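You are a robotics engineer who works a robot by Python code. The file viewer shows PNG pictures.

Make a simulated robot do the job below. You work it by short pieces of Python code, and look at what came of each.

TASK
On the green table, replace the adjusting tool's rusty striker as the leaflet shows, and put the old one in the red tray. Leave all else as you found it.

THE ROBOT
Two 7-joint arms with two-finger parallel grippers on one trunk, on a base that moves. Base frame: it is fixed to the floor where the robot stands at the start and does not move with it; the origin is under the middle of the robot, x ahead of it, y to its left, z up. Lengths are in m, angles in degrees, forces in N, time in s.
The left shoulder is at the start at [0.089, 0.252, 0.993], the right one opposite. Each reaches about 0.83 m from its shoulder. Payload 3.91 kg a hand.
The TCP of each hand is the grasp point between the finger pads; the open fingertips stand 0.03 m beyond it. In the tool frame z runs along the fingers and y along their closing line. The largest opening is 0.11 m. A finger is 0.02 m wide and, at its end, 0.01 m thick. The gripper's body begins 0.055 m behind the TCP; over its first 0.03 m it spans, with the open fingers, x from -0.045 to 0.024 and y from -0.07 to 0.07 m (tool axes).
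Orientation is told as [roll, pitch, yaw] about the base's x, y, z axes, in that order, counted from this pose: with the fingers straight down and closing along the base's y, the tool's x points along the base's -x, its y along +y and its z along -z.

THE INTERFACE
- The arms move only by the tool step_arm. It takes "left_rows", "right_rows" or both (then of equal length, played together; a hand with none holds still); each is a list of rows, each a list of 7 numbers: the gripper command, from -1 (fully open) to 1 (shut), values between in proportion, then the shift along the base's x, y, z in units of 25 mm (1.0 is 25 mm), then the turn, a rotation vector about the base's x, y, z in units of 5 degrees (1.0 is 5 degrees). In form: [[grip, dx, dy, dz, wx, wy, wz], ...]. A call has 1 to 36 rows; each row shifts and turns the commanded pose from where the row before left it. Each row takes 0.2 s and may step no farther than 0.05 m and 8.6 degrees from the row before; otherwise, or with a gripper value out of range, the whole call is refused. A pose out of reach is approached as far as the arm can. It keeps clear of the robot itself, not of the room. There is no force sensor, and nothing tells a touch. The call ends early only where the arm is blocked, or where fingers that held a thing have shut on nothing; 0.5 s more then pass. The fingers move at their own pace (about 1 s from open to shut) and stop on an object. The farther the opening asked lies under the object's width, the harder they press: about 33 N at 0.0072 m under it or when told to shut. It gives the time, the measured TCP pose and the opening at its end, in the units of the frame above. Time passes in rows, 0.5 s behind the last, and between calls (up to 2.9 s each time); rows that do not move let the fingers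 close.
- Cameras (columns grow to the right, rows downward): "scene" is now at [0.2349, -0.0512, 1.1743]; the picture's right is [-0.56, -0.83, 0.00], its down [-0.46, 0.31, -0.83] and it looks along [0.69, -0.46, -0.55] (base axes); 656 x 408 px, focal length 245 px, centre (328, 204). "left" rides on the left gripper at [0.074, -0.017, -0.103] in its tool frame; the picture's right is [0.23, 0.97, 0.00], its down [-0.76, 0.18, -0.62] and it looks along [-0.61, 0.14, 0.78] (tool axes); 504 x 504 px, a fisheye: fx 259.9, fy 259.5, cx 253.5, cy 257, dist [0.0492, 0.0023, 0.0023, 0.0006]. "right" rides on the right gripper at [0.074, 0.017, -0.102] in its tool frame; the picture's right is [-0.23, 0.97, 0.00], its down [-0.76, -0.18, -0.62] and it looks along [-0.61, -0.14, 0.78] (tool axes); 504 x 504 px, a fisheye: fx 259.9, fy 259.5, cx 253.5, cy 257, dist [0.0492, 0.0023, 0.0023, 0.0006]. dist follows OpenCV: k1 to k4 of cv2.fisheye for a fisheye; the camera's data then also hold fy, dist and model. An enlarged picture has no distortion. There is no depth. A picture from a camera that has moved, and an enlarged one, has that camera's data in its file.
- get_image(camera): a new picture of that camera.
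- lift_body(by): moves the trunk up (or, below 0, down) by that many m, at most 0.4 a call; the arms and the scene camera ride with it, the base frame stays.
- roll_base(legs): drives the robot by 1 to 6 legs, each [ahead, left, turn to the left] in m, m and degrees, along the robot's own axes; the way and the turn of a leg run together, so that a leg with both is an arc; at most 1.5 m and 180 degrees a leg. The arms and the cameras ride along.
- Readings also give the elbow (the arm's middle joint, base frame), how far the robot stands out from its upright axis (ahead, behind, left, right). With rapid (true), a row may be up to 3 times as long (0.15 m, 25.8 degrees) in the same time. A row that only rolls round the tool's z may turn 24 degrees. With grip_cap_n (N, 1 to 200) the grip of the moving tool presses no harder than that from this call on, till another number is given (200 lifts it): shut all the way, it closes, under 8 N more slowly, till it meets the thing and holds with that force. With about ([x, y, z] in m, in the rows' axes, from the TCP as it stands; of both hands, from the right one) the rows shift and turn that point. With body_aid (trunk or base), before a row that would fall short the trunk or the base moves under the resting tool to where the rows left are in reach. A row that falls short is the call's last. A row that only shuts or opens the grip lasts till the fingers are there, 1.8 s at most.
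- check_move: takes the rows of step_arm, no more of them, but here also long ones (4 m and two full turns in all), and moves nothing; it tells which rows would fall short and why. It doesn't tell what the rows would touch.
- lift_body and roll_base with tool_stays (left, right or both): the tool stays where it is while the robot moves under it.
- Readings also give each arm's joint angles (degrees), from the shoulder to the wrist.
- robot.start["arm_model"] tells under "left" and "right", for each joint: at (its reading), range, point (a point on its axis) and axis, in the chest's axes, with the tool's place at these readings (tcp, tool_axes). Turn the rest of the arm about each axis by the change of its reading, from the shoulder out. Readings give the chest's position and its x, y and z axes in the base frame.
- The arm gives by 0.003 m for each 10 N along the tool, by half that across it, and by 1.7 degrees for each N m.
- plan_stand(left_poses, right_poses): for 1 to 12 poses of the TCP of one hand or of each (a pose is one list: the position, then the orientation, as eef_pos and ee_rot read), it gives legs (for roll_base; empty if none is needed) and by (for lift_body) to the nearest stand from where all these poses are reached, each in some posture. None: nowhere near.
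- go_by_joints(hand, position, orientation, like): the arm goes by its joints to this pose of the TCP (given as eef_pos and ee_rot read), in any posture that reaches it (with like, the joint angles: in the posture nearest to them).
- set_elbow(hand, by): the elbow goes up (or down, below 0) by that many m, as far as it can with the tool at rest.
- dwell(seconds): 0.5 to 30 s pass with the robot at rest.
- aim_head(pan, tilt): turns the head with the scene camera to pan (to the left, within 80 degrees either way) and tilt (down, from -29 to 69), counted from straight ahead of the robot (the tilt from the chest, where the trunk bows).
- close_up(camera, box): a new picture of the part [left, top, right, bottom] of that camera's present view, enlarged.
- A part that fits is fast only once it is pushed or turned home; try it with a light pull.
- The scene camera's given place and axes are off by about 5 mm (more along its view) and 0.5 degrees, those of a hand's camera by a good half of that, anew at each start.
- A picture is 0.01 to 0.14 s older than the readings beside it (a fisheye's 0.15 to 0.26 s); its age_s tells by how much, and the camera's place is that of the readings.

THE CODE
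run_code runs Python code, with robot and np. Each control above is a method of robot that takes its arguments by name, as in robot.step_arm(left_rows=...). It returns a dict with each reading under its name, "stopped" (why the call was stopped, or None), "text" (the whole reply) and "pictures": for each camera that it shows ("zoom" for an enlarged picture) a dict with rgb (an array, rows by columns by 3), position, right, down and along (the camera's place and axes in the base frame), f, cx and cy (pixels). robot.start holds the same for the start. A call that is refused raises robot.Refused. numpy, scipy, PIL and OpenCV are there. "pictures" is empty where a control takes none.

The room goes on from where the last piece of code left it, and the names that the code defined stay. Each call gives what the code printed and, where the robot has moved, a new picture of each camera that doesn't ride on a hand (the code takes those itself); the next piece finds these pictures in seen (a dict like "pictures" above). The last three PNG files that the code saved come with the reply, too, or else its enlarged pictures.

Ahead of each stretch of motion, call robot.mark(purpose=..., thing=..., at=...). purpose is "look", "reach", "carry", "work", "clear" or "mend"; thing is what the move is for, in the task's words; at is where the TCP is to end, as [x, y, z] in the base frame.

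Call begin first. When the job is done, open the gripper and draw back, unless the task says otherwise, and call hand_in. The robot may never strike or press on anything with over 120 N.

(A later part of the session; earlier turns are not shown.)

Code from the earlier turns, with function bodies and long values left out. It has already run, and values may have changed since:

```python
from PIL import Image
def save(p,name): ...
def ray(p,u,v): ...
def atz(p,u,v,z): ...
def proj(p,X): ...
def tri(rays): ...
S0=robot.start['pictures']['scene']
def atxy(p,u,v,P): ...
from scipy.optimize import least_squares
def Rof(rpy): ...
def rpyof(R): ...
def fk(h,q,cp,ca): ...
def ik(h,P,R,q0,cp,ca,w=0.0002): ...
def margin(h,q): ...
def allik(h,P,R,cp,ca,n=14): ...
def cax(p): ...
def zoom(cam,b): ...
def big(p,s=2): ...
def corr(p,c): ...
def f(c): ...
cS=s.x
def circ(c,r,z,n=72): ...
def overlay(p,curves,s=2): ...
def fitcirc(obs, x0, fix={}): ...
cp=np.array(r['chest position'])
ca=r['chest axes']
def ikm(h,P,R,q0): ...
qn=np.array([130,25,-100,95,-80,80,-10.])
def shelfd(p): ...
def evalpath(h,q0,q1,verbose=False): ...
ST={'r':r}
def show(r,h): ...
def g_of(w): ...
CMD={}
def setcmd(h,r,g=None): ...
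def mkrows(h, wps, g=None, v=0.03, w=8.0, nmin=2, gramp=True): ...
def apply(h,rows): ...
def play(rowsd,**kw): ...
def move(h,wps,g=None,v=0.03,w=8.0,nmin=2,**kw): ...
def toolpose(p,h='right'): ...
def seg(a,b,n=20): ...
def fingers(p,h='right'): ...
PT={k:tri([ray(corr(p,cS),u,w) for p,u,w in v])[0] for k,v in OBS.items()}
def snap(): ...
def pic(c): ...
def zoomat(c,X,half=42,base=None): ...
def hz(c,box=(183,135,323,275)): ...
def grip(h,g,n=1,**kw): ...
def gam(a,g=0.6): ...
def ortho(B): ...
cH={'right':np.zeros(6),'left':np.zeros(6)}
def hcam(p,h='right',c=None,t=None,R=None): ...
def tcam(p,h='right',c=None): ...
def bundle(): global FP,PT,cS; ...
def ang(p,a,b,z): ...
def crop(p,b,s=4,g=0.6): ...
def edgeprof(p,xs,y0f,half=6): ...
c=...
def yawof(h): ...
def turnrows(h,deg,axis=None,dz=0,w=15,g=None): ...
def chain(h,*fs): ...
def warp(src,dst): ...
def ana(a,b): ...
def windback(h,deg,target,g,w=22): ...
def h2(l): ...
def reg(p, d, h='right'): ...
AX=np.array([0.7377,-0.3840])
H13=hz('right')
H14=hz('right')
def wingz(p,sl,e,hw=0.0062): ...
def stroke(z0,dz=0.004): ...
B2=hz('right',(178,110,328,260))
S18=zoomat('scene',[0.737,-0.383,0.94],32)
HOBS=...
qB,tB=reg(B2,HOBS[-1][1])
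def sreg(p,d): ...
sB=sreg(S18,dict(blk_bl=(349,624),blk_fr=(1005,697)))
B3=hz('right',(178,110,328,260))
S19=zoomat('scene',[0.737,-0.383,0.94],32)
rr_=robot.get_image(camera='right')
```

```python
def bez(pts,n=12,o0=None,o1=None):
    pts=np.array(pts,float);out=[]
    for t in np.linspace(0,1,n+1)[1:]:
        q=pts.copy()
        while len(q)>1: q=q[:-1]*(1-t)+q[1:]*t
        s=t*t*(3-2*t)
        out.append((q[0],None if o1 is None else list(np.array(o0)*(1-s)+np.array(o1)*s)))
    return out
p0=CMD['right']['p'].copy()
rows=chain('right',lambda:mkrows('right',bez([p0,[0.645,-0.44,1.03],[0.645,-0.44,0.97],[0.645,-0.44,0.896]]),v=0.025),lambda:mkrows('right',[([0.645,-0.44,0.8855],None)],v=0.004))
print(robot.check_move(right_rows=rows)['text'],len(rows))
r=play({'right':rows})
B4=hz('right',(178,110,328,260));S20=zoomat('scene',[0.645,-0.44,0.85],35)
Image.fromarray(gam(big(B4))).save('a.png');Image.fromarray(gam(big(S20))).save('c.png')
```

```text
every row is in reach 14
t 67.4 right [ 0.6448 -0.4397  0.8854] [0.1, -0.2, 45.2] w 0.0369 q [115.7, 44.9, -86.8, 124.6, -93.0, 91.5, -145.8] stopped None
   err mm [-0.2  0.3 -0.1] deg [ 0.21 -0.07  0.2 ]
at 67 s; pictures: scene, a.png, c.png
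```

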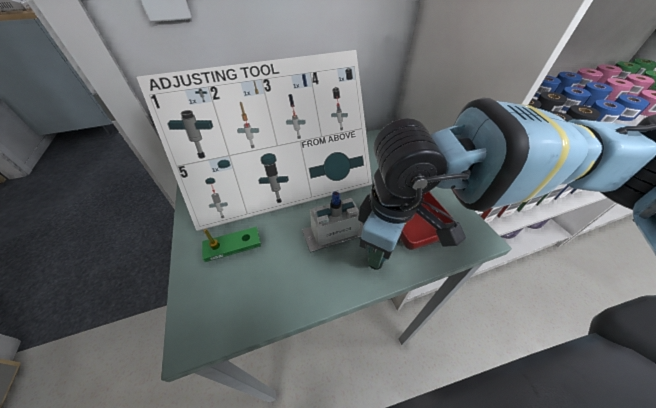

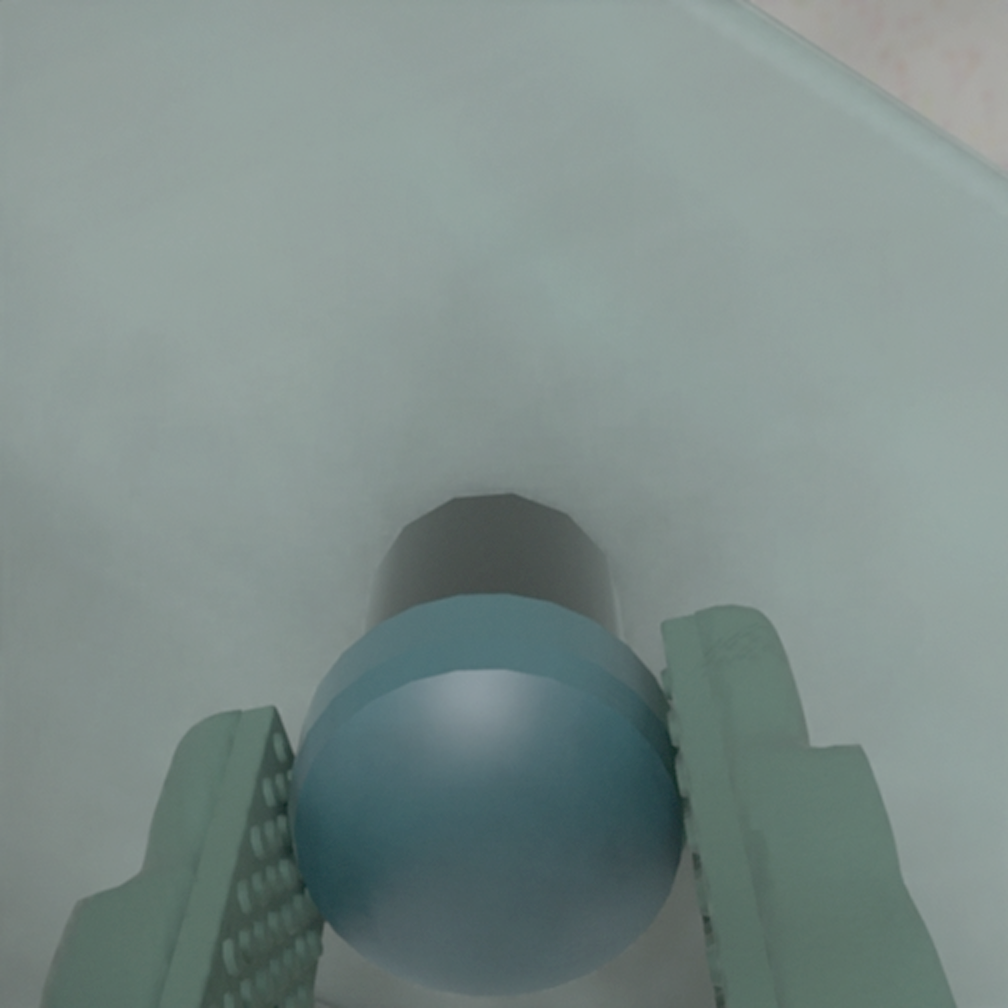

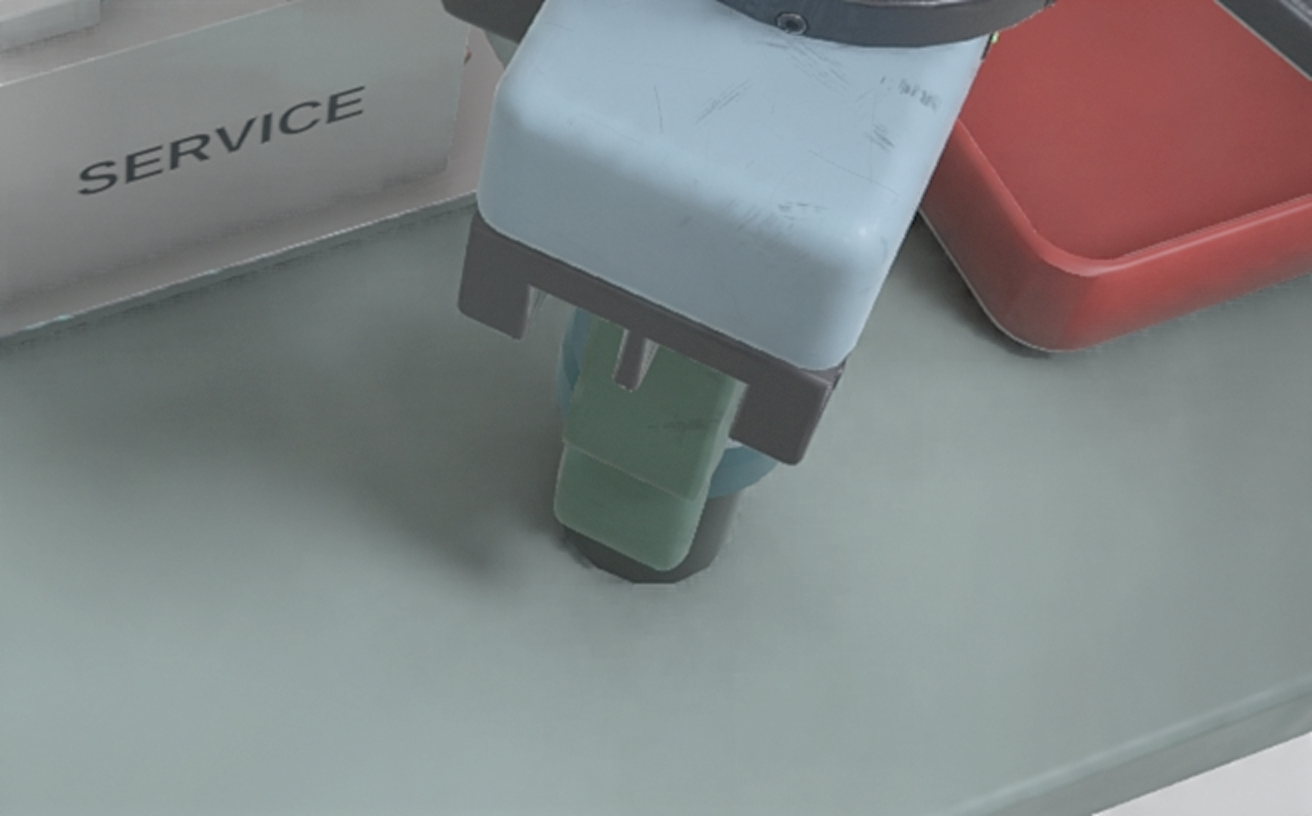

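```python
PARKCMD=CMD['right']['p'].copy()
RW=[0.61,-0.61,1.02]
robot.mark(purpose='clear',thing='black sleeve with its teal cap',at=RW)
g=g_of(0.056);p0=CMD['right']['p'].copy()
rows=chain('right',lambda:[[g,0,0,0,0,0,0]],lambda:mkrows('right',[(p0+[0,0,0.04],None)]+bez([p0+[0,0,0.04],[0.645,-0.44,1.0],RW],o0=[0,0,45],o1=[0,0,-25]),v=0.025))
print(robot.check_move(right_rows=rows)['text'],len(rows))
r=play({'right':rows})
S21=zoomat('scene',[0.645,-0.44,0.85],30);S22=zoomat('scene',[0.737,-0.383,0.915],24)
Image.fromarray(gam(big(S21))).save('a.png');Image.fromarray(gam(big(S22))).save('c.png')
q0=np.array(r['left_joint angles'])
for P in ([0.737,-0.384,1.03],[0.70,-0.30,1.06]):
    qh,e=ikm('left',np.array(P),Rof([0,0,73]),qn);print(P,qh.round(0),e)
    for t in np.linspace(0,1,11):
        p,R,pts=fk('left',q0+(qh-q0)*t,cp,ca);print(round(t,1),p,rpyof(R).round(0),pts[3],pts[5])
```

```text
every row is in reach 16
t 71.2 right [ 0.6122 -0.6109  1.0181] [0.2, 0.0, -24.5] w 0.0558 q [129.7, 74.1, -76.5, 126.7, -74.1, 105.9, -100.6] stopped None
   err mm [ 2.2 -0.9 -1.9] deg [ 0.18 -0.08  0.5 ]
[0.737, -0.384, 1.03] [141.  -9. -95.  62. -69.  92. -36.] 0.0006329655846164304
0.0 [0.5877 0.0544 1.1676] [-0. -0. -0.] [0.354  0.2444 1.289 ] [0.5876 0.0547 1.3577]
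0.1 [0.5985 0.1225 1.1589] [-15.   0.  21.] [0.323  0.2871 1.2228] [0.582  0.1693 1.3424]
0.2 [0.6164 0.1653 1.1241] [-28.  10.  36.] [0.3212 0.3106 1.1462] [0.5888 0.2546 1.2895]
0.3 [0.6498 0.1695 1.077 ] [-35.  24.  43.] [0.3501 0.313  1.0736] [0.6222 0.2936 1.2182]
0.4 [0.6959 0.1302 1.0355] [-37.  39.  45.] [0.4045 0.2939 1.0187] [0.6815 0.2782 1.1539]
0.5 [0.7422 0.0523 1.0126] [-32.  50.  47.] [0.4734 0.255  0.9913] [0.7519 0.2108 1.1171]
0.6 [ 0.7732 -0.0506  1.0097] [-19.  54.  53.] [0.5432 0.199  0.9952] [0.811  0.1031 1.115 ]
0.7 [ 0.7805 -0.1602  1.0181] [-4. 50. 61.] [0.6    0.1303 1.0277] [ 0.8404 -0.0273  1.1401]
0.8 [ 0.7677 -0.2589  1.026 ] [ 6. 38. 65.] [0.6329 0.0538 1.0802] [ 0.8325 -0.1615  1.1758]
0.9 [ 0.7483 -0.3345  1.0281] [ 7. 20. 68.] [ 0.6365 -0.0257  1.1406] [ 0.7933 -0.2835  1.2055]
1.0 [ 0.737 -0.384  1.03 ] [-0.  0. 73.] [ 0.6112 -0.1031  1.196 ] [ 0.7369 -0.384   1.2201]
[0.7, -0.3, 1.06] [145.   8. -92.  86. -66.  93. -28.] 0.00028759808810393774
0.0 [0.5877 0.0544 1.1676] [-0. -0. -0.] [0.354  0.2444 1.289 ] [0.5876 0.0547 1.3577]
0.1 [0.5905 0.1126 1.1588] [-12.  -0.  20.] [0.3211 0.283  1.2319] [0.5765 0.1511 1.3444]
0.2 [0.6004 0.1471 1.1312] [-23.   8.  34.] [0.3144 0.3069 1.165 ] [0.5767 0.2225 1.304 ]
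0.3 [0.6236 0.15   1.096 ] [-30.  19.  42.] [0.3356 0.3146 1.1005] [0.599  0.2574 1.2509]
0.4 [0.6579 0.1192 1.0665] [-32.  31.  46.] [0.3811 0.3055 1.05  ] [0.643  0.2499 1.2037]
0.5 [0.6938 0.0586 1.0514] [-29.  40.  47.] [0.4425 0.2803 1.0228] [0.6976 0.2009 1.1773]
0.6 [ 0.7198 -0.0224  1.0514] [-21.  45.  51.] [0.5082 0.2406 1.0233] [0.7458 0.1176 1.1773]
0.7 [ 0.7284 -0.111   1.0596] [-9. 42. 57.] [0.5664 0.1889 1.0509] [0.7721 0.0119 1.1979]
0.8 [ 0.721  -0.1935  1.0662] [-0. 33. 62.] [0.6067 0.1285 1.0997] [ 0.7693 -0.1018  1.2256]
0.9 [ 0.7072 -0.2587  1.0654] [ 4. 18. 67.] [0.6226 0.0626 1.1606] [ 0.741  -0.2094  1.2458]
1.0 [ 0.7  -0.3   1.06] [-0.  0. 73.] [ 0.6121 -0.0053  1.2227] [ 0.6999 -0.3     1.2501]
at 71 s; pictures: scene, a.png, c.png
```

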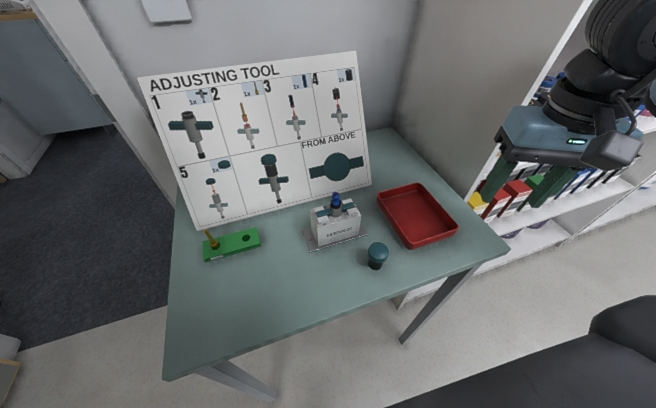

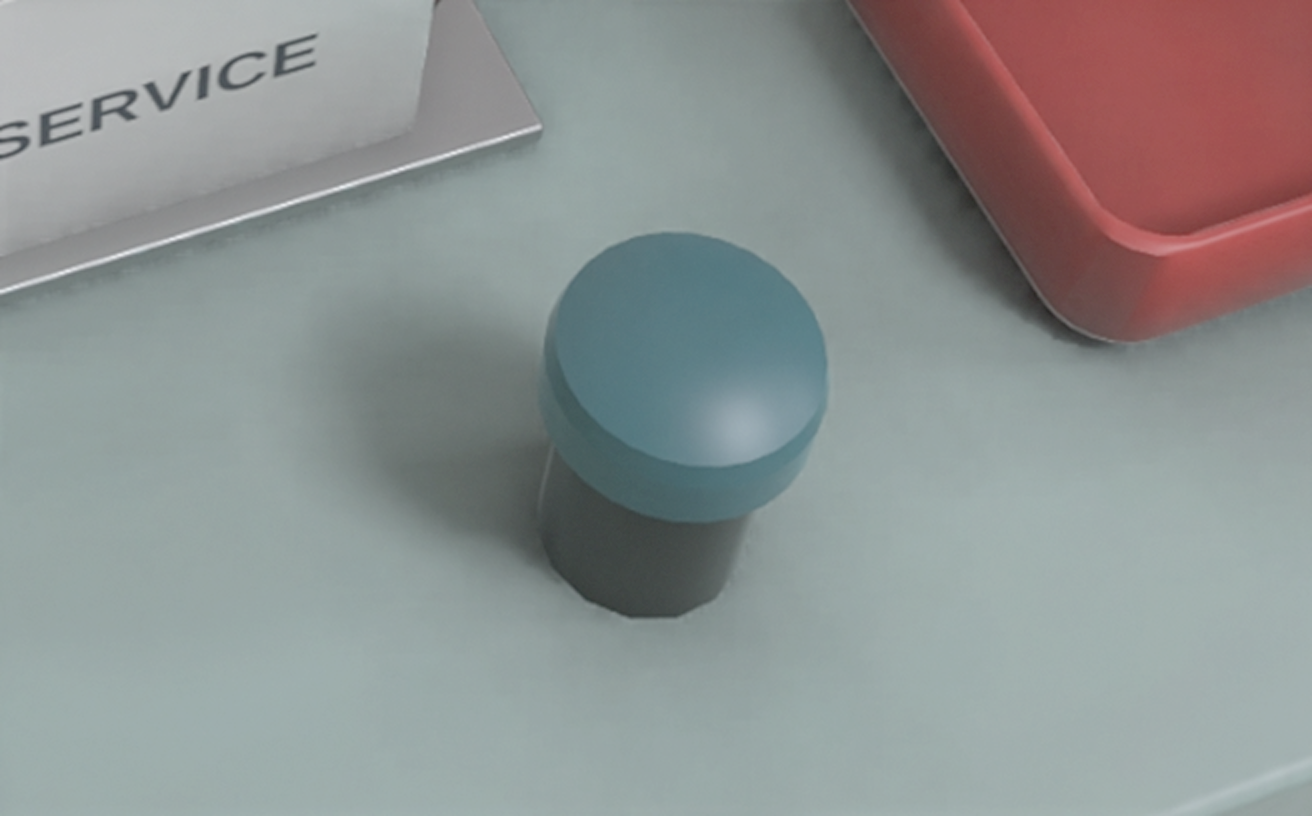

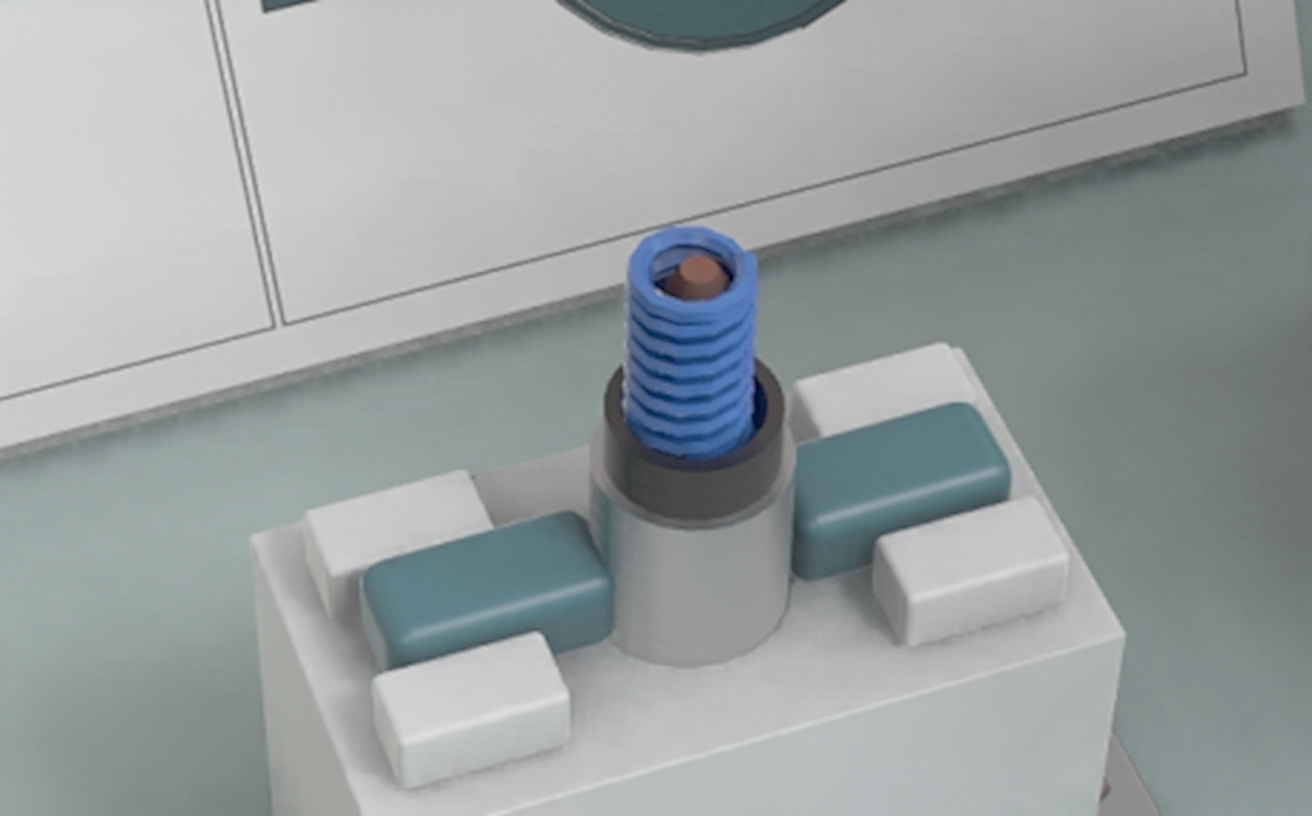

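```python
print('door frame',atz(S0,215,337,0),atz(S0,228,333,0))
robot.mark(purpose='reach',thing='blue spring',at=[0.7378,-0.384,0.950])
WL=[0.66,-0.22,1.05]
q,e=ikm('left',np.array(WL),Rof([0,0,73]),qn);print(q,e)
print(np.array([fk('left',q0+(q-q0)*t,cp,ca)[2][5] for t in np.linspace(0,1,11)]).max(0))
r=robot.go_by_joints(hand='left',position=WL,orientation=[0,0,73],like=[float(x) for x in q]);ST['r']=r;show(r,'left');show(r,'right')
CMD['left']=dict(p=np.array(WL),R=Rof([0,0,73]),g=-1)
rows=mkrows('left',bez([WL,[0.7378,-0.384,1.04],[0.7378,-0.384,0.978]]),g=g_of(0.03),v=0.028)
c=robot.check_move(left_rows=rows)['text'];print(c)
if c.startswith('every'):
    r=play({'left':rows})
    L1=hz('left');S23=zoomat('scene',[0.737,-0.383,0.94],32)
    Image.fromarray(gam(big(L1))).save('a.png');Image.fromarray(gam(big(S23))).save('c.png')
```

```text
door frame [1.0546 0.0473 0.    ] [ 1.0397 -0.0094  0.    ]
[144.0386  22.7835 -90.1715 105.7938 -66.7978  92.6103 -23.19  ] 0.00023323648727355294
[0.7084 0.225  1.3577]
Traceback (most recent call last):
  File "code47", line 6, in <module>
    r=robot.go_by_joints(hand='left',position=WL,orientation=[0,0,73],like=[float(x) for x in q]);ST['r']=r;show(r,'left');show(r,'right')
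Refused: it found no way there; nothing moved
at 71 s; pictures: scene
```

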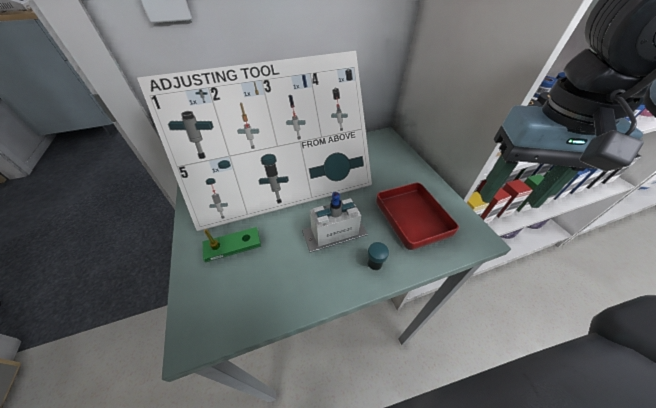

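```python
ok=False
for WL in ([0.63,-0.13,1.06],[0.60,-0.07,1.07],[0.60,-0.02,1.08],[0.62,-0.02,1.05]):
    q,e=ikm('left',np.array(WL),Rof([0,0,73]),qn);print(WL,q.round(0),evalpath('left',q0,q))
    try:
        r=robot.go_by_joints(hand='left',position=WL,orientation=[0,0,73],like=[float(x) for x in q]);ST['r']=r;show(r,'left');show(r,'right');ok=True;break
    except robot.Refused as ex: print(ex)
if ok:
    CMD['left']=dict(p=np.array(WL),R=Rof([0,0,73]),g=-1)
    rows=mkrows('left',bez([WL,[0.72,-0.25,1.05],[0.7378,-0.384,1.04],[0.7378,-0.384,0.978]]),g=g_of(0.03),v=0.03)
    c=robot.check_move(left_rows=rows)['text'];print(c)
    if c.startswith('every'):
        r=play({'left':rows})
        L1=hz('left');S23=zoomat('scene',[0.737,-0.383,0.94],32)
        Image.fromarray(gam(big(L1))).save('a.png');Image.fromarray(gam(big(S23))).save('c.png')
```

```text
[0.63, -0.13, 1.06] [145.  39. -88. 119. -65.  96. -25.] (np.float64(0.49), np.float64(1.06), np.float64(0.104))
t 76.1 left [ 0.6304 -0.1295  1.0608] [0.2, 0.2, 72.9] w 0.1098 q [142.2, 38.8, -84.1, 118.4, -65.4, 98.4, -24.3] stopped None
t 76.1 right [ 0.6125 -0.6107  1.018 ] [0.2, -0.1, -25.0] w 0.0558 q [132.2, 74.1, -78.8, 126.7, -73.7, 105.6, -100.2] stopped None
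every row is in reach
t 79.0 left [ 0.7366 -0.3843  0.9769] [-0.3, -0.1, 73.2] w 0.0299 q [132.8, -8.4, -92.6, 65.4, -77.4, 91.0, -32.9] stopped None
   err mm [-1.2 -0.3 -1.1] deg [ 0.01 -0.32  0.2 ]
at 79 s; pictures: scene, a.png, c.png
```

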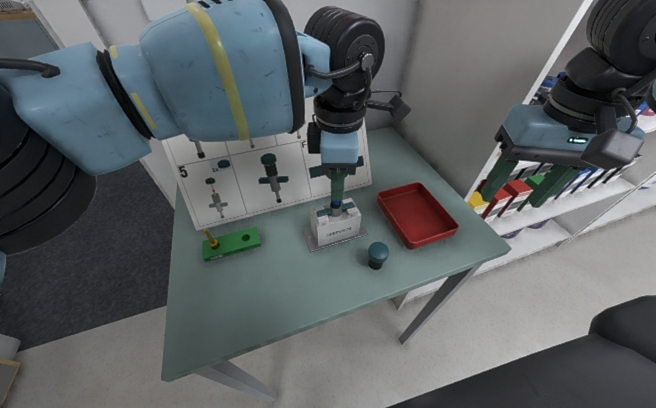

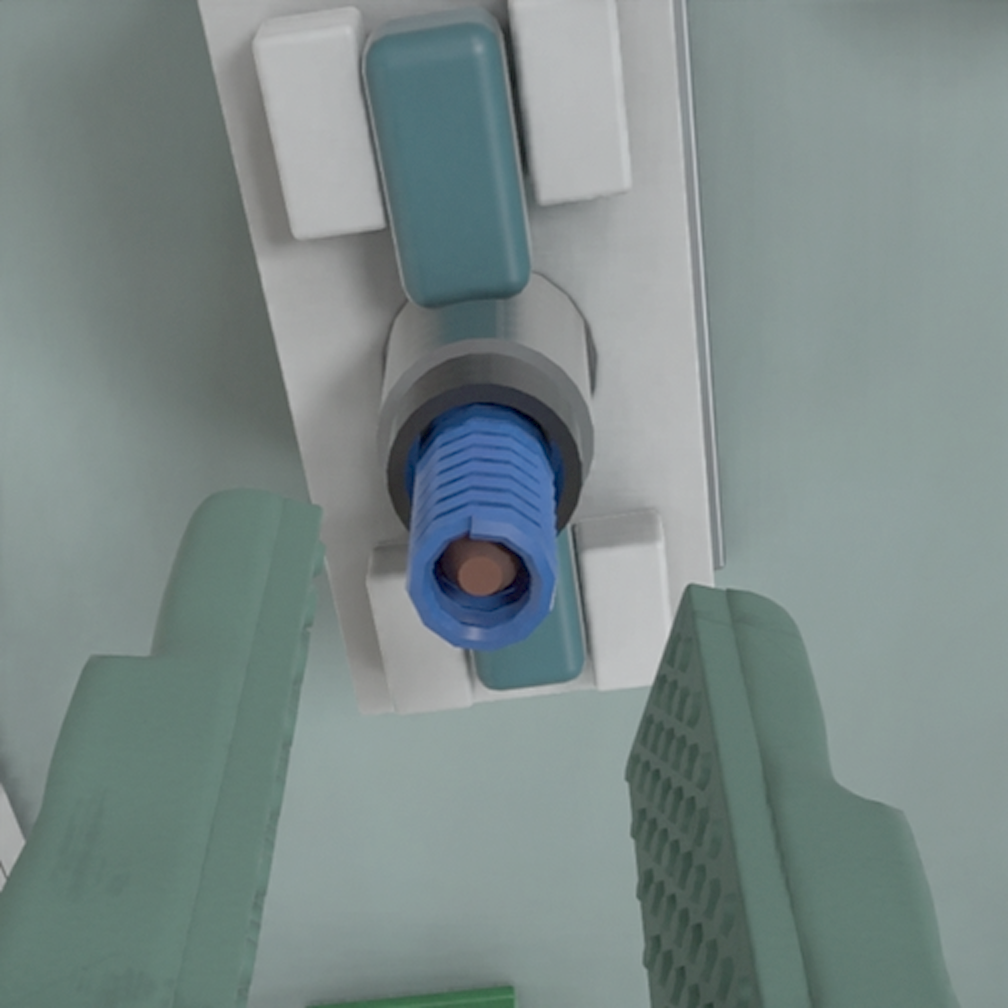

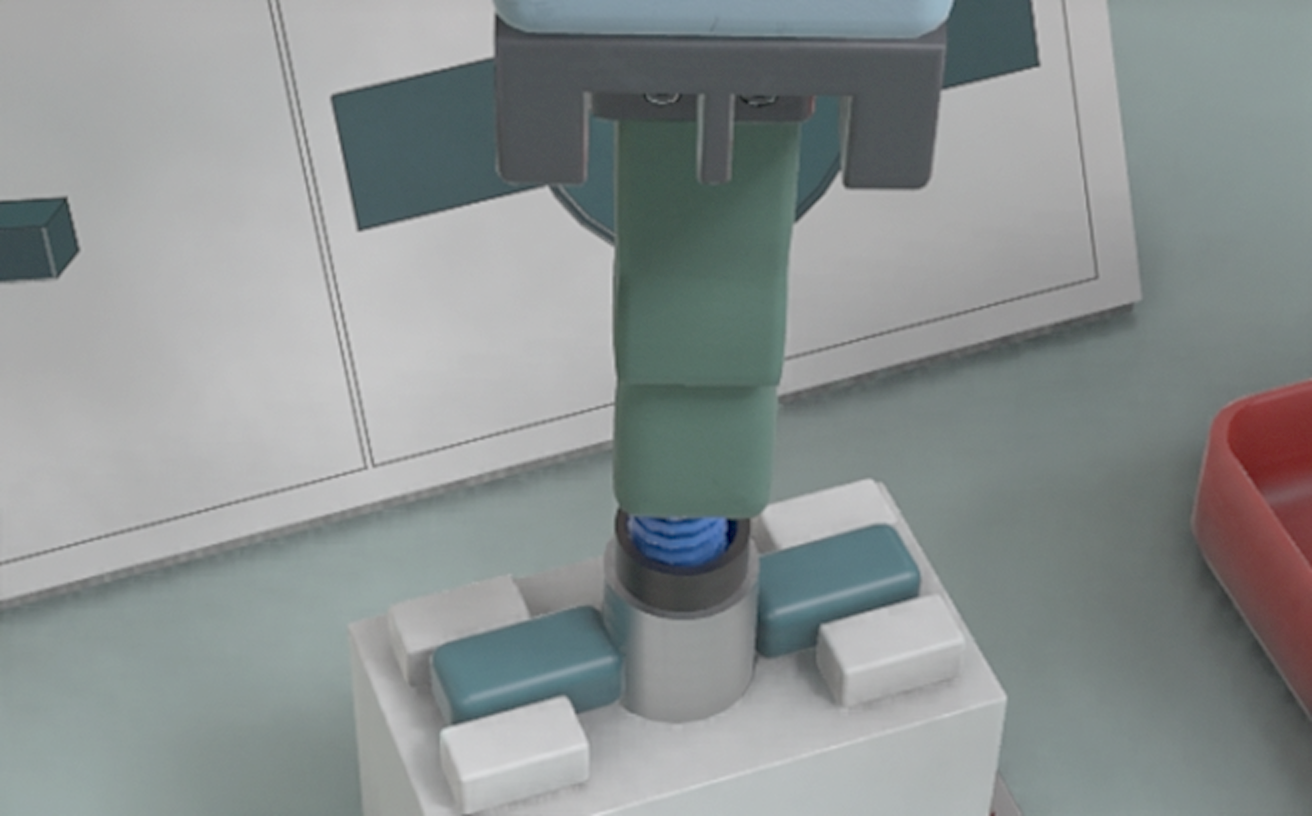

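```python
LF=[(L1,-1,0,(321,506)),(L1,-1,1,(283,497)),(L1,1,0,(689,585)),(L1,1,1,(727,589)),(L1,1,2,(625,776))]
def fL(ch):
    res=[]
    for p,s,k,uv in LF:
        w=toolpose(p,'left')[2];P=[FP[0]*(-1 if k==2 else 1),s*(w/2+(FP[2] if k==1 else FP[1])),FP[3]]
        res+=list((proj(tcam(p,'left',ch),P)*2-uv)/2.0)
    return np.r_[res,ch[:3]/0.0025,ch[3:]/0.005]
s=least_squares(fL,np.zeros(6),x_scale=0.001);cH['left']=s.x;print(s.x,s.fun.round(1))
q=tcam(L1,'left');t,R,w=toolpose(L1,'left')
print('neck',fitcirc([(q,h2([(388,475),(410,415),(484,383),(555,410),(582,475),(565,525),(403,522)]))],[0,0,t[2]-0.9154,0.0098],{2:1}))
print('spring top',atz(q,482/2,582/2,t[2]-0.937),'striker',atz(q,480/2,575/2,t[2]-0.936))
print(hcam(L1,'left')['position'],atz(hcam(L1,'left'),482/2,582/2,0.937))
s23=sreg(S23,dict(blk_bl=(349,624),blk_fr=(1005,697)))
print('tri spring',tri([ray(hcam(L1,'left'),482/2,582/2),ray(sB,681/2,425/2)]),'striker',tri([ray(hcam(L1,'left'),480/2,575/2),ray(sB,685/2,422/2)]))
print('finger tip mid',atz(s23,692/2,514/2,t[2]-0.029),'expected',t+R@[0,w/2+0.0095,0.029],t+R@[0,-w/2-0.0095,0.029])
```

```text
[ 0.0016 -0.0023  0.0034  0.0051  0.0023 -0.0019] [ 0.   0.1 -0.9  0.3  0.3  0.  -0.2  2.   0.9 -2.7  0.6 -0.9  1.4  1.
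  0.5 -0.4]
neck (array([ 0.001 , -0.0003,  0.0615,  0.0097]), array([-0.02,  0.  , -0.04,  0.06, -0.02, -0.02,  0.04]))
spring top [ 0.0008 -0.0003  0.0399] striker [ 0.0009 -0.0005  0.0409]
[ 0.7294 -0.4596  1.0752] [ 0.7369 -0.3852  0.937 ]
tri spring (array([ 0.7373, -0.3841,  0.9361]), [np.float64(0.0005909610290156809), np.float64(0.0005909610290157583)]) striker (array([ 0.7375, -0.3849,  0.9362]), [np.float64(0.0006828648381664428), np.float64(0.0006828648381666458)])
finger tip mid [ 0.7107 -0.3768  0.9479] expected [ 0.7134 -0.3772  0.9478] [ 0.7602 -0.3914  0.948 ]
at 79 s; pictures: none, as the robot has not moved
```

```python
SPG=np.array([0.7381,-0.384,0.951])
r=move('left',[(SPG,None)],v=0.012)
L2=hz('left')
r=grip('left',1,grip_cap_n=15)
L3=hz('left');S24=zoomat('scene',[0.737,-0.383,0.94],32)
LWAIT=[0.59,0.08,1.03]
robot.mark(purpose='carry',thing='blue spring, held aside',at=LWAIT)
r=move('left',[(SPG+[0,0,0.056],None)],v=0.011)
L4=hz('left',(178,110,328,260));S25=zoomat('scene',[0.737,-0.383,0.94],32)
Image.fromarray(gam(np.hstack([L2['rgb'],L3['rgb']]))).save('a.png');Image.fromarray(gam(big(L4))).save('b.png');Image.fromarray(gam(big(S25))).save('c.png')
```

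```text
t 80.1 left [ 0.738  -0.3842  0.9508] [-0.3, 0.0, 73.2] w 0.0299 q [130.5, -8.2, -94.1, 66.6, -79.0, 88.8, -32.2] stopped None
   err mm [-0.1 -0.2 -0.2] deg [-0.09 -0.29  0.2 ]
t 81.5 left [ 0.738  -0.3842  0.9508] [-0.3, 0.0, 73.2] w 0.0129 q [130.5, -8.2, -94.1, 66.6, -79.0, 88.8, -32.2] stopped None
   err mm [-0.1 -0.2 -0.2] deg [-0.09 -0.29  0.2 ]
t 83.3 left [ 0.7387 -0.3841  1.0075] [-0.3, 0.0, 73.2] w 0.0129 q [135.3, -8.8, -90.5, 63.7, -76.0, 93.8, -33.7] stopped None
   err mm [ 0.6 -0.1  0.5] deg [-0.09 -0.29  0.2 ]
at 83 s; pictures: scene, a.png, b.png, c.png
```

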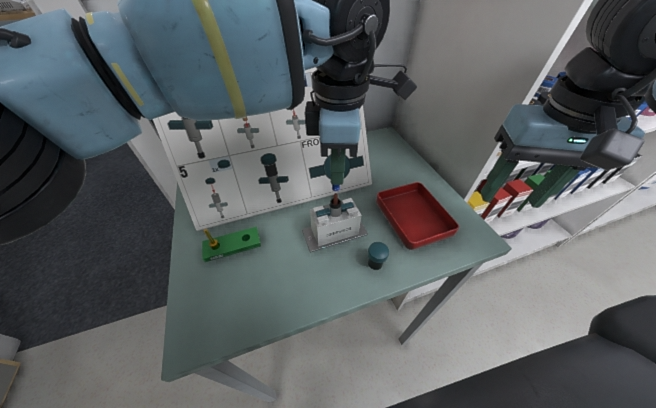

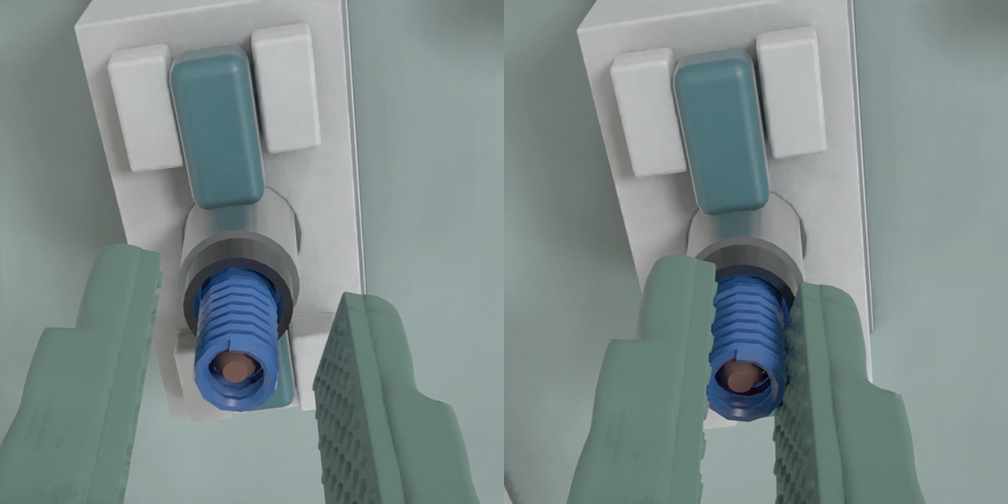

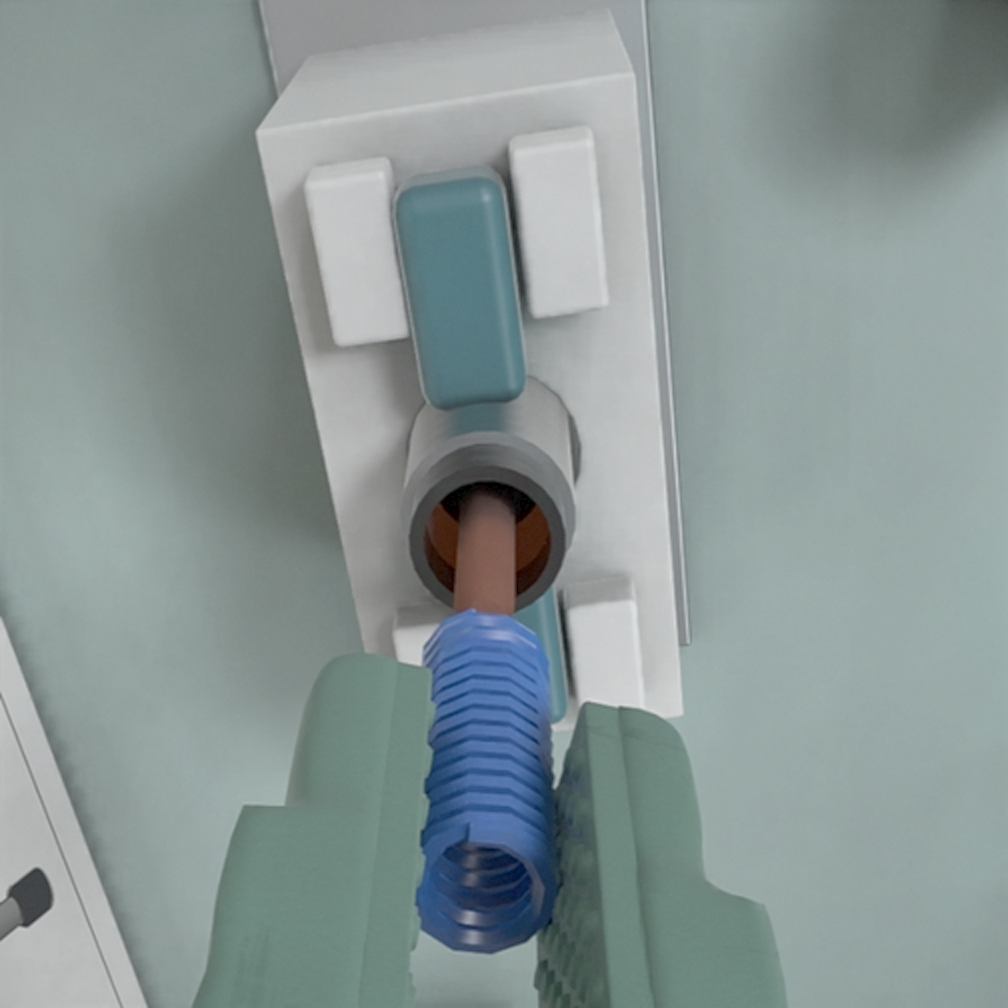

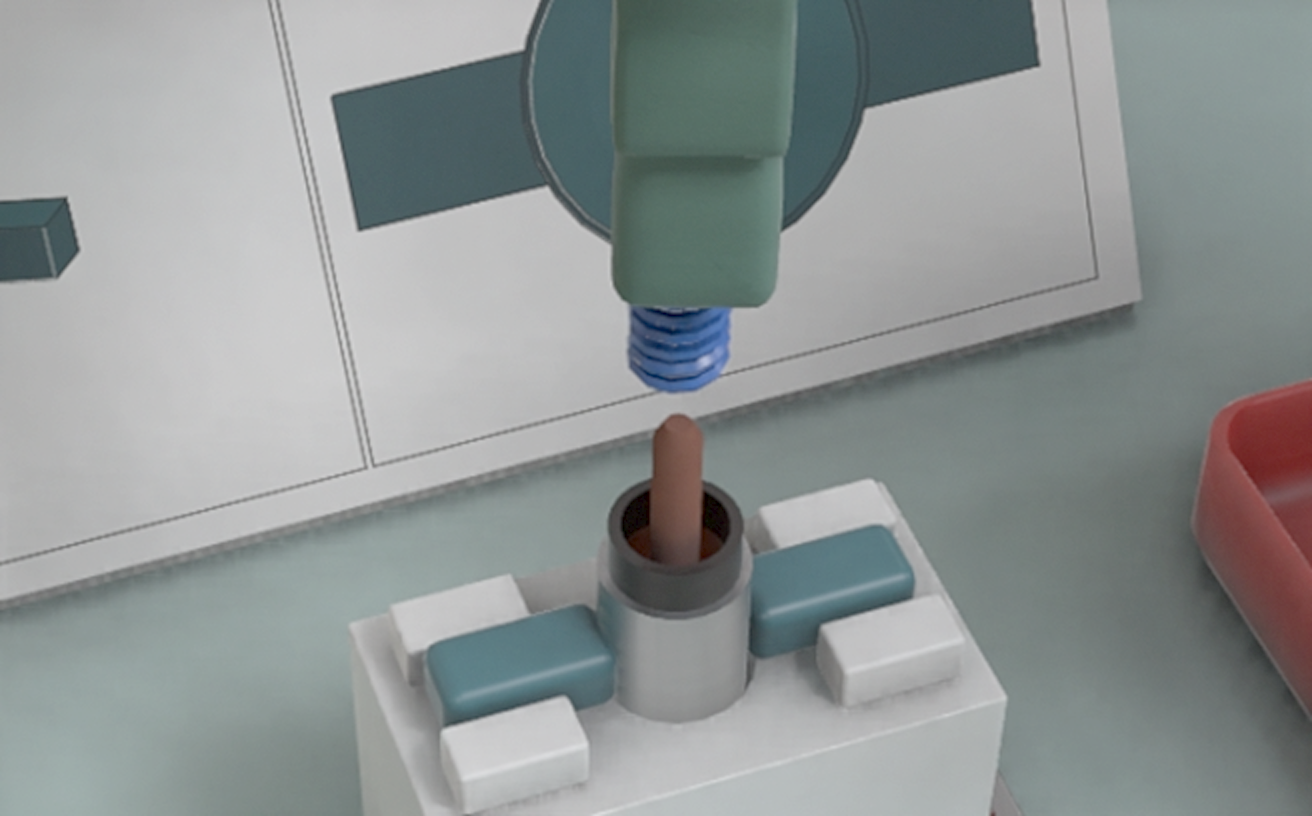

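```python
LWAIT=[0.58,0.08,1.02]
AX=np.array([0.7380,-0.3833])
robot.mark(purpose='reach',thing='rusty striker (the left hand holds the spring aside)',at=[0.738,-0.3833,0.95])
pl=CMD['left']['p'].copy();pr=CMD['right']['p'].copy()
lrows=mkrows('left',bez([pl,[0.71,-0.15,1.03],LWAIT]),v=0.04)
g=g_of(0.026)
rrows=[[g,0,0,0,0,0,0]]*3+mkrows('right',bez([pr,[0.70,-0.47,1.03],[AX[0],AX[1],1.02],[AX[0],AX[1],0.98]],o0=[0,0,-25],o1=[0,0,-107]),g=g,v=0.028,w=8.4)
c=robot.check_move(left_rows=lrows+[[1,0,0,0,0,0,0]]*max(0,len(rrows)-len(lrows)),right_rows=rrows+[[g,0,0,0,0,0,0]]*max(0,len(lrows)-len(rrows)))['text'];print(c,len(lrows),len(rrows))
a=pl+np.cumsum(np.array(lrows)[:,1:4],0)*0.025;b=pr+np.cumsum(np.array(rrows)[:,1:4],0)*0.025
print([round(float(np.linalg.norm(x-y)),2) for x,y in zip(a,b)])
if c.startswith('every'):
    r=play({'left':lrows,'right':rrows})
    R1=hz('right');S26=zoomat('scene',[0.737,-0.383,0.94],32)
    Image.fromarray(gam(big(R1))).save('a.png');Image.fromarray(gam(big(S26))).save('c.png')
```

```text
every row is in reach 15 18
[0.27, 0.3, 0.33, 0.35, 0.36, 0.37, 0.38, 0.39, 0.4, 0.42, 0.44, 0.46, 0.49, 0.5, 0.5]
t 87.3 left [0.5796 0.0795 1.0209] [0.1, -0.1, 73.1] w 0.0129 q [139.6, 79.9, -84.0, 132.0, -70.5, 105.9, -51.6] stopped None
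   err mm [-0.4 -0.5  0.9] deg [0.12 0.07 0.1 ]
t 87.3 right [ 0.7396 -0.3828  0.9794] [0.0, 0.1, -106.8] w 0.0255 q [131.6, 29.4, -90.1, 98.6, -79.8, 93.7, -3.9] stopped None
   err mm [ 1.6  0.5 -0.6] deg [ 0.1  -0.03  0.2 ]
at 87 s; pictures: scene, a.png, c.png
```

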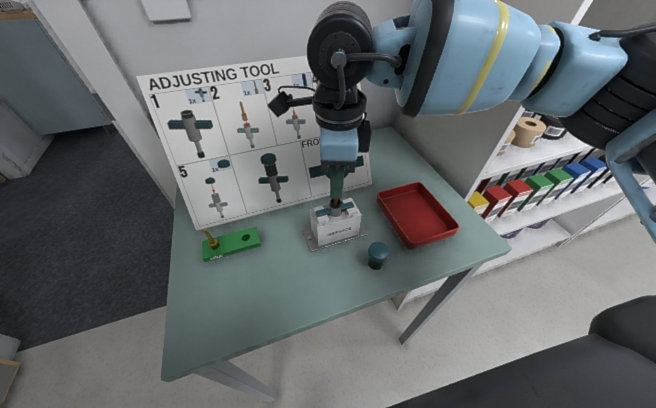

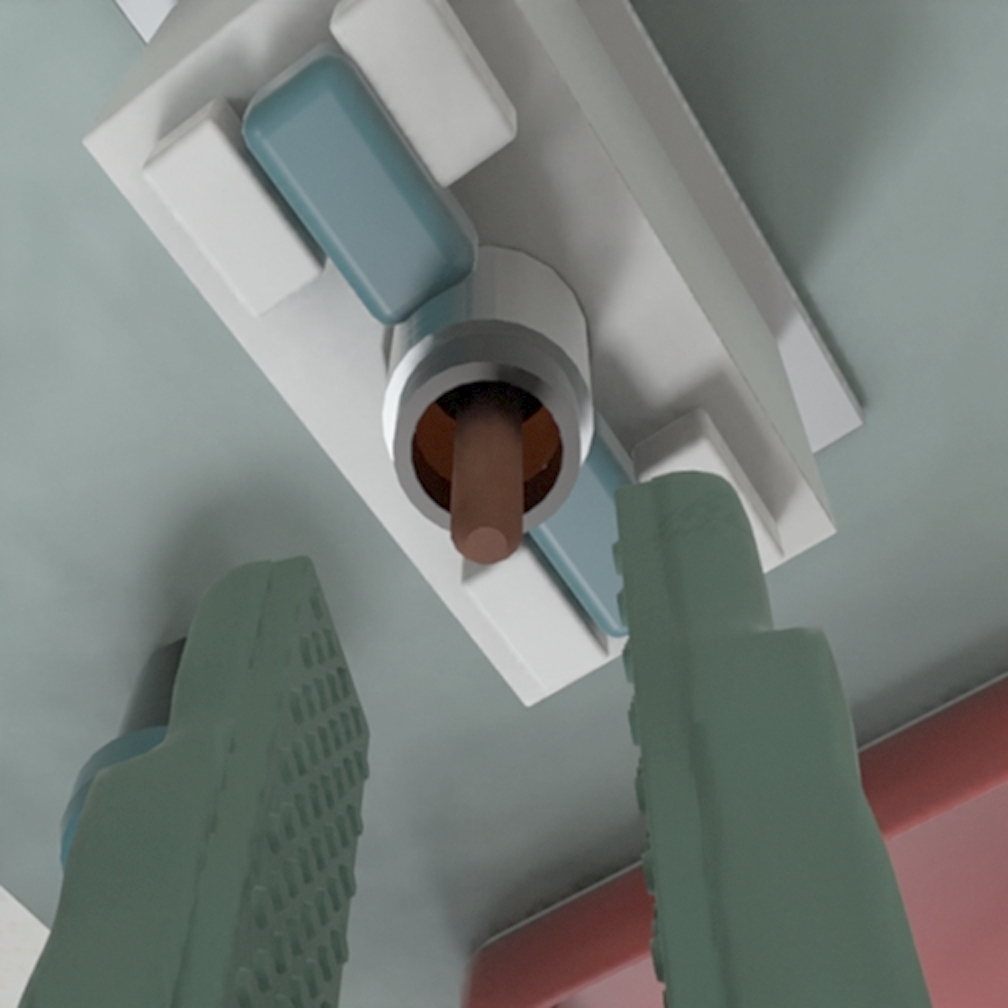

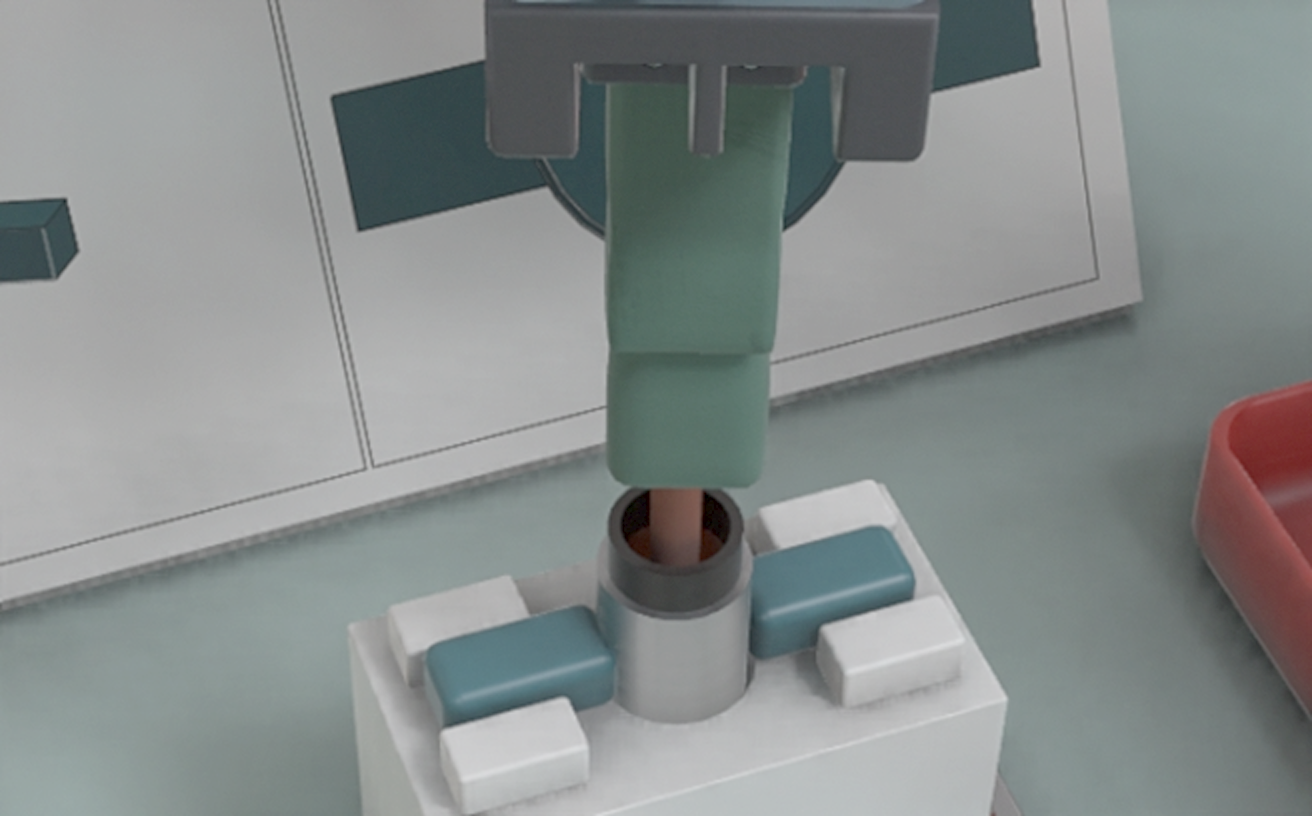

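```python
q=tcam(R1);t,R,w=toolpose(R1)
for z in (t[2]-0.9154,):
    print('neck out',fitcirc([(q,h2([(393,447),(415,392),(487,362),(558,392),(580,447),(560,505),(415,505)]))],[0,0,z,0.0098],{2:1}))
    print('neck in',fitcirc([(q,h2([(412,450),(430,403),(487,380),(544,403),(563,450),(545,497),(430,497)]))],[0,0,z,0.008],{2:1}))
print('striker',atz(q,486/2,544/2,t[2]-0.936))
qq,tt=reg(R1,dict(blk_fl=(81,142),blk_br=(836,530),pl_br=(863,424),blk_fr=(530,708)));print(tt,t)
s25=sreg(S25,dict(blk_bl=(349,624),blk_fr=(1005,697)))
print(tri([ray(qq,486/2,544/2),ray(s25,679/2,424/2)]))
s26=sreg(S26,dict(blk_bl=(349,624),blk_fr=(1005,697)))
print('finger tip mid',atz(s26,686/2,486/2,t[2]-0.029),'expected',t+R@[0,-w/2-0.0095,0.029])
```

```text
neck out (array([ 0.0007, -0.0001,  0.064 ,  0.0098]), array([ 0.02,  0.03, -0.07,  0.06, -0.03,  0.01, -0.03]))
neck in (array([ 0.0006, -0.    ,  0.064 ,  0.0079]), array([-0.04,  0.05, -0.07,  0.05, -0.01, -0.02,  0.02]))
striker [0.0006 0.     0.0434]
[ 0.7384 -0.3837  0.9806] [ 0.7396 -0.3828  0.9794]
(array([ 0.7382, -0.3836,  0.9359]), [np.float64(7.250595362459652e-05), np.float64(7.250595362439608e-05)])
finger tip mid [ 0.7134 -0.3767  0.9504] expected [ 0.7183 -0.3763  0.9504]
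at 87 s; pictures: none, as the robot has not moved
```

```python
STG=np.array([0.738,-0.3831,0.951])
r=move('right',[(STG,None)],v=0.012)
R2=hz('right')
r=grip('right',1,grip_cap_n=25)
R3=hz('right');S27=zoomat('scene',[0.737,-0.383,0.94],32)
robot.mark(purpose='carry',thing='rusty striker, to the red tray',at=[0.735,-0.585,0.865])
r=move('right',[(STG+[0,0,0.06],None)],v=0.011)
R4=hz('right',(178,110,328,260));S28=zoomat('scene',[0.737,-0.383,0.94],32)
Image.fromarray(gam(np.hstack([R2['rgb'],R3['rgb']]))).save('a.png');Image.fromarray(gam(big(R4))).save('b.png');Image.fromarray(gam(big(S28))).save('c.png')
```

```text
t 88.6 right [ 0.7372 -0.3828  0.9493] [0.0, 0.1, -106.7] w 0.0255 q [128.8, 29.7, -91.5, 100.0, -82.7, 91.2, -3.3] stopped None
   err mm [-0.8  0.3 -1.7] deg [ 0.1  -0.03  0.3 ]
t 89.5 right [ 0.7373 -0.383   0.9491] [0.0, 0.1, -106.7] w 0.0057 q [128.7, 29.7, -91.5, 100.0, -82.7, 91.2, -3.3] stopped None
   err mm [-0.7  0.1 -1.9] deg [ 0.1  -0.03  0.3 ]
t 91.5 right [ 0.7377 -0.3836  1.01  ] [0.0, 0.1, -106.7] w 0.0057 q [133.9, 28.8, -88.8, 97.1, -77.4, 96.0, -4.5] stopped None
   err mm [-0.3 -0.5 -1. ] deg [ 0.1  -0.03  0.3 ]
at 92 s; pictures: scene, a.png, b.png, c.png
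```

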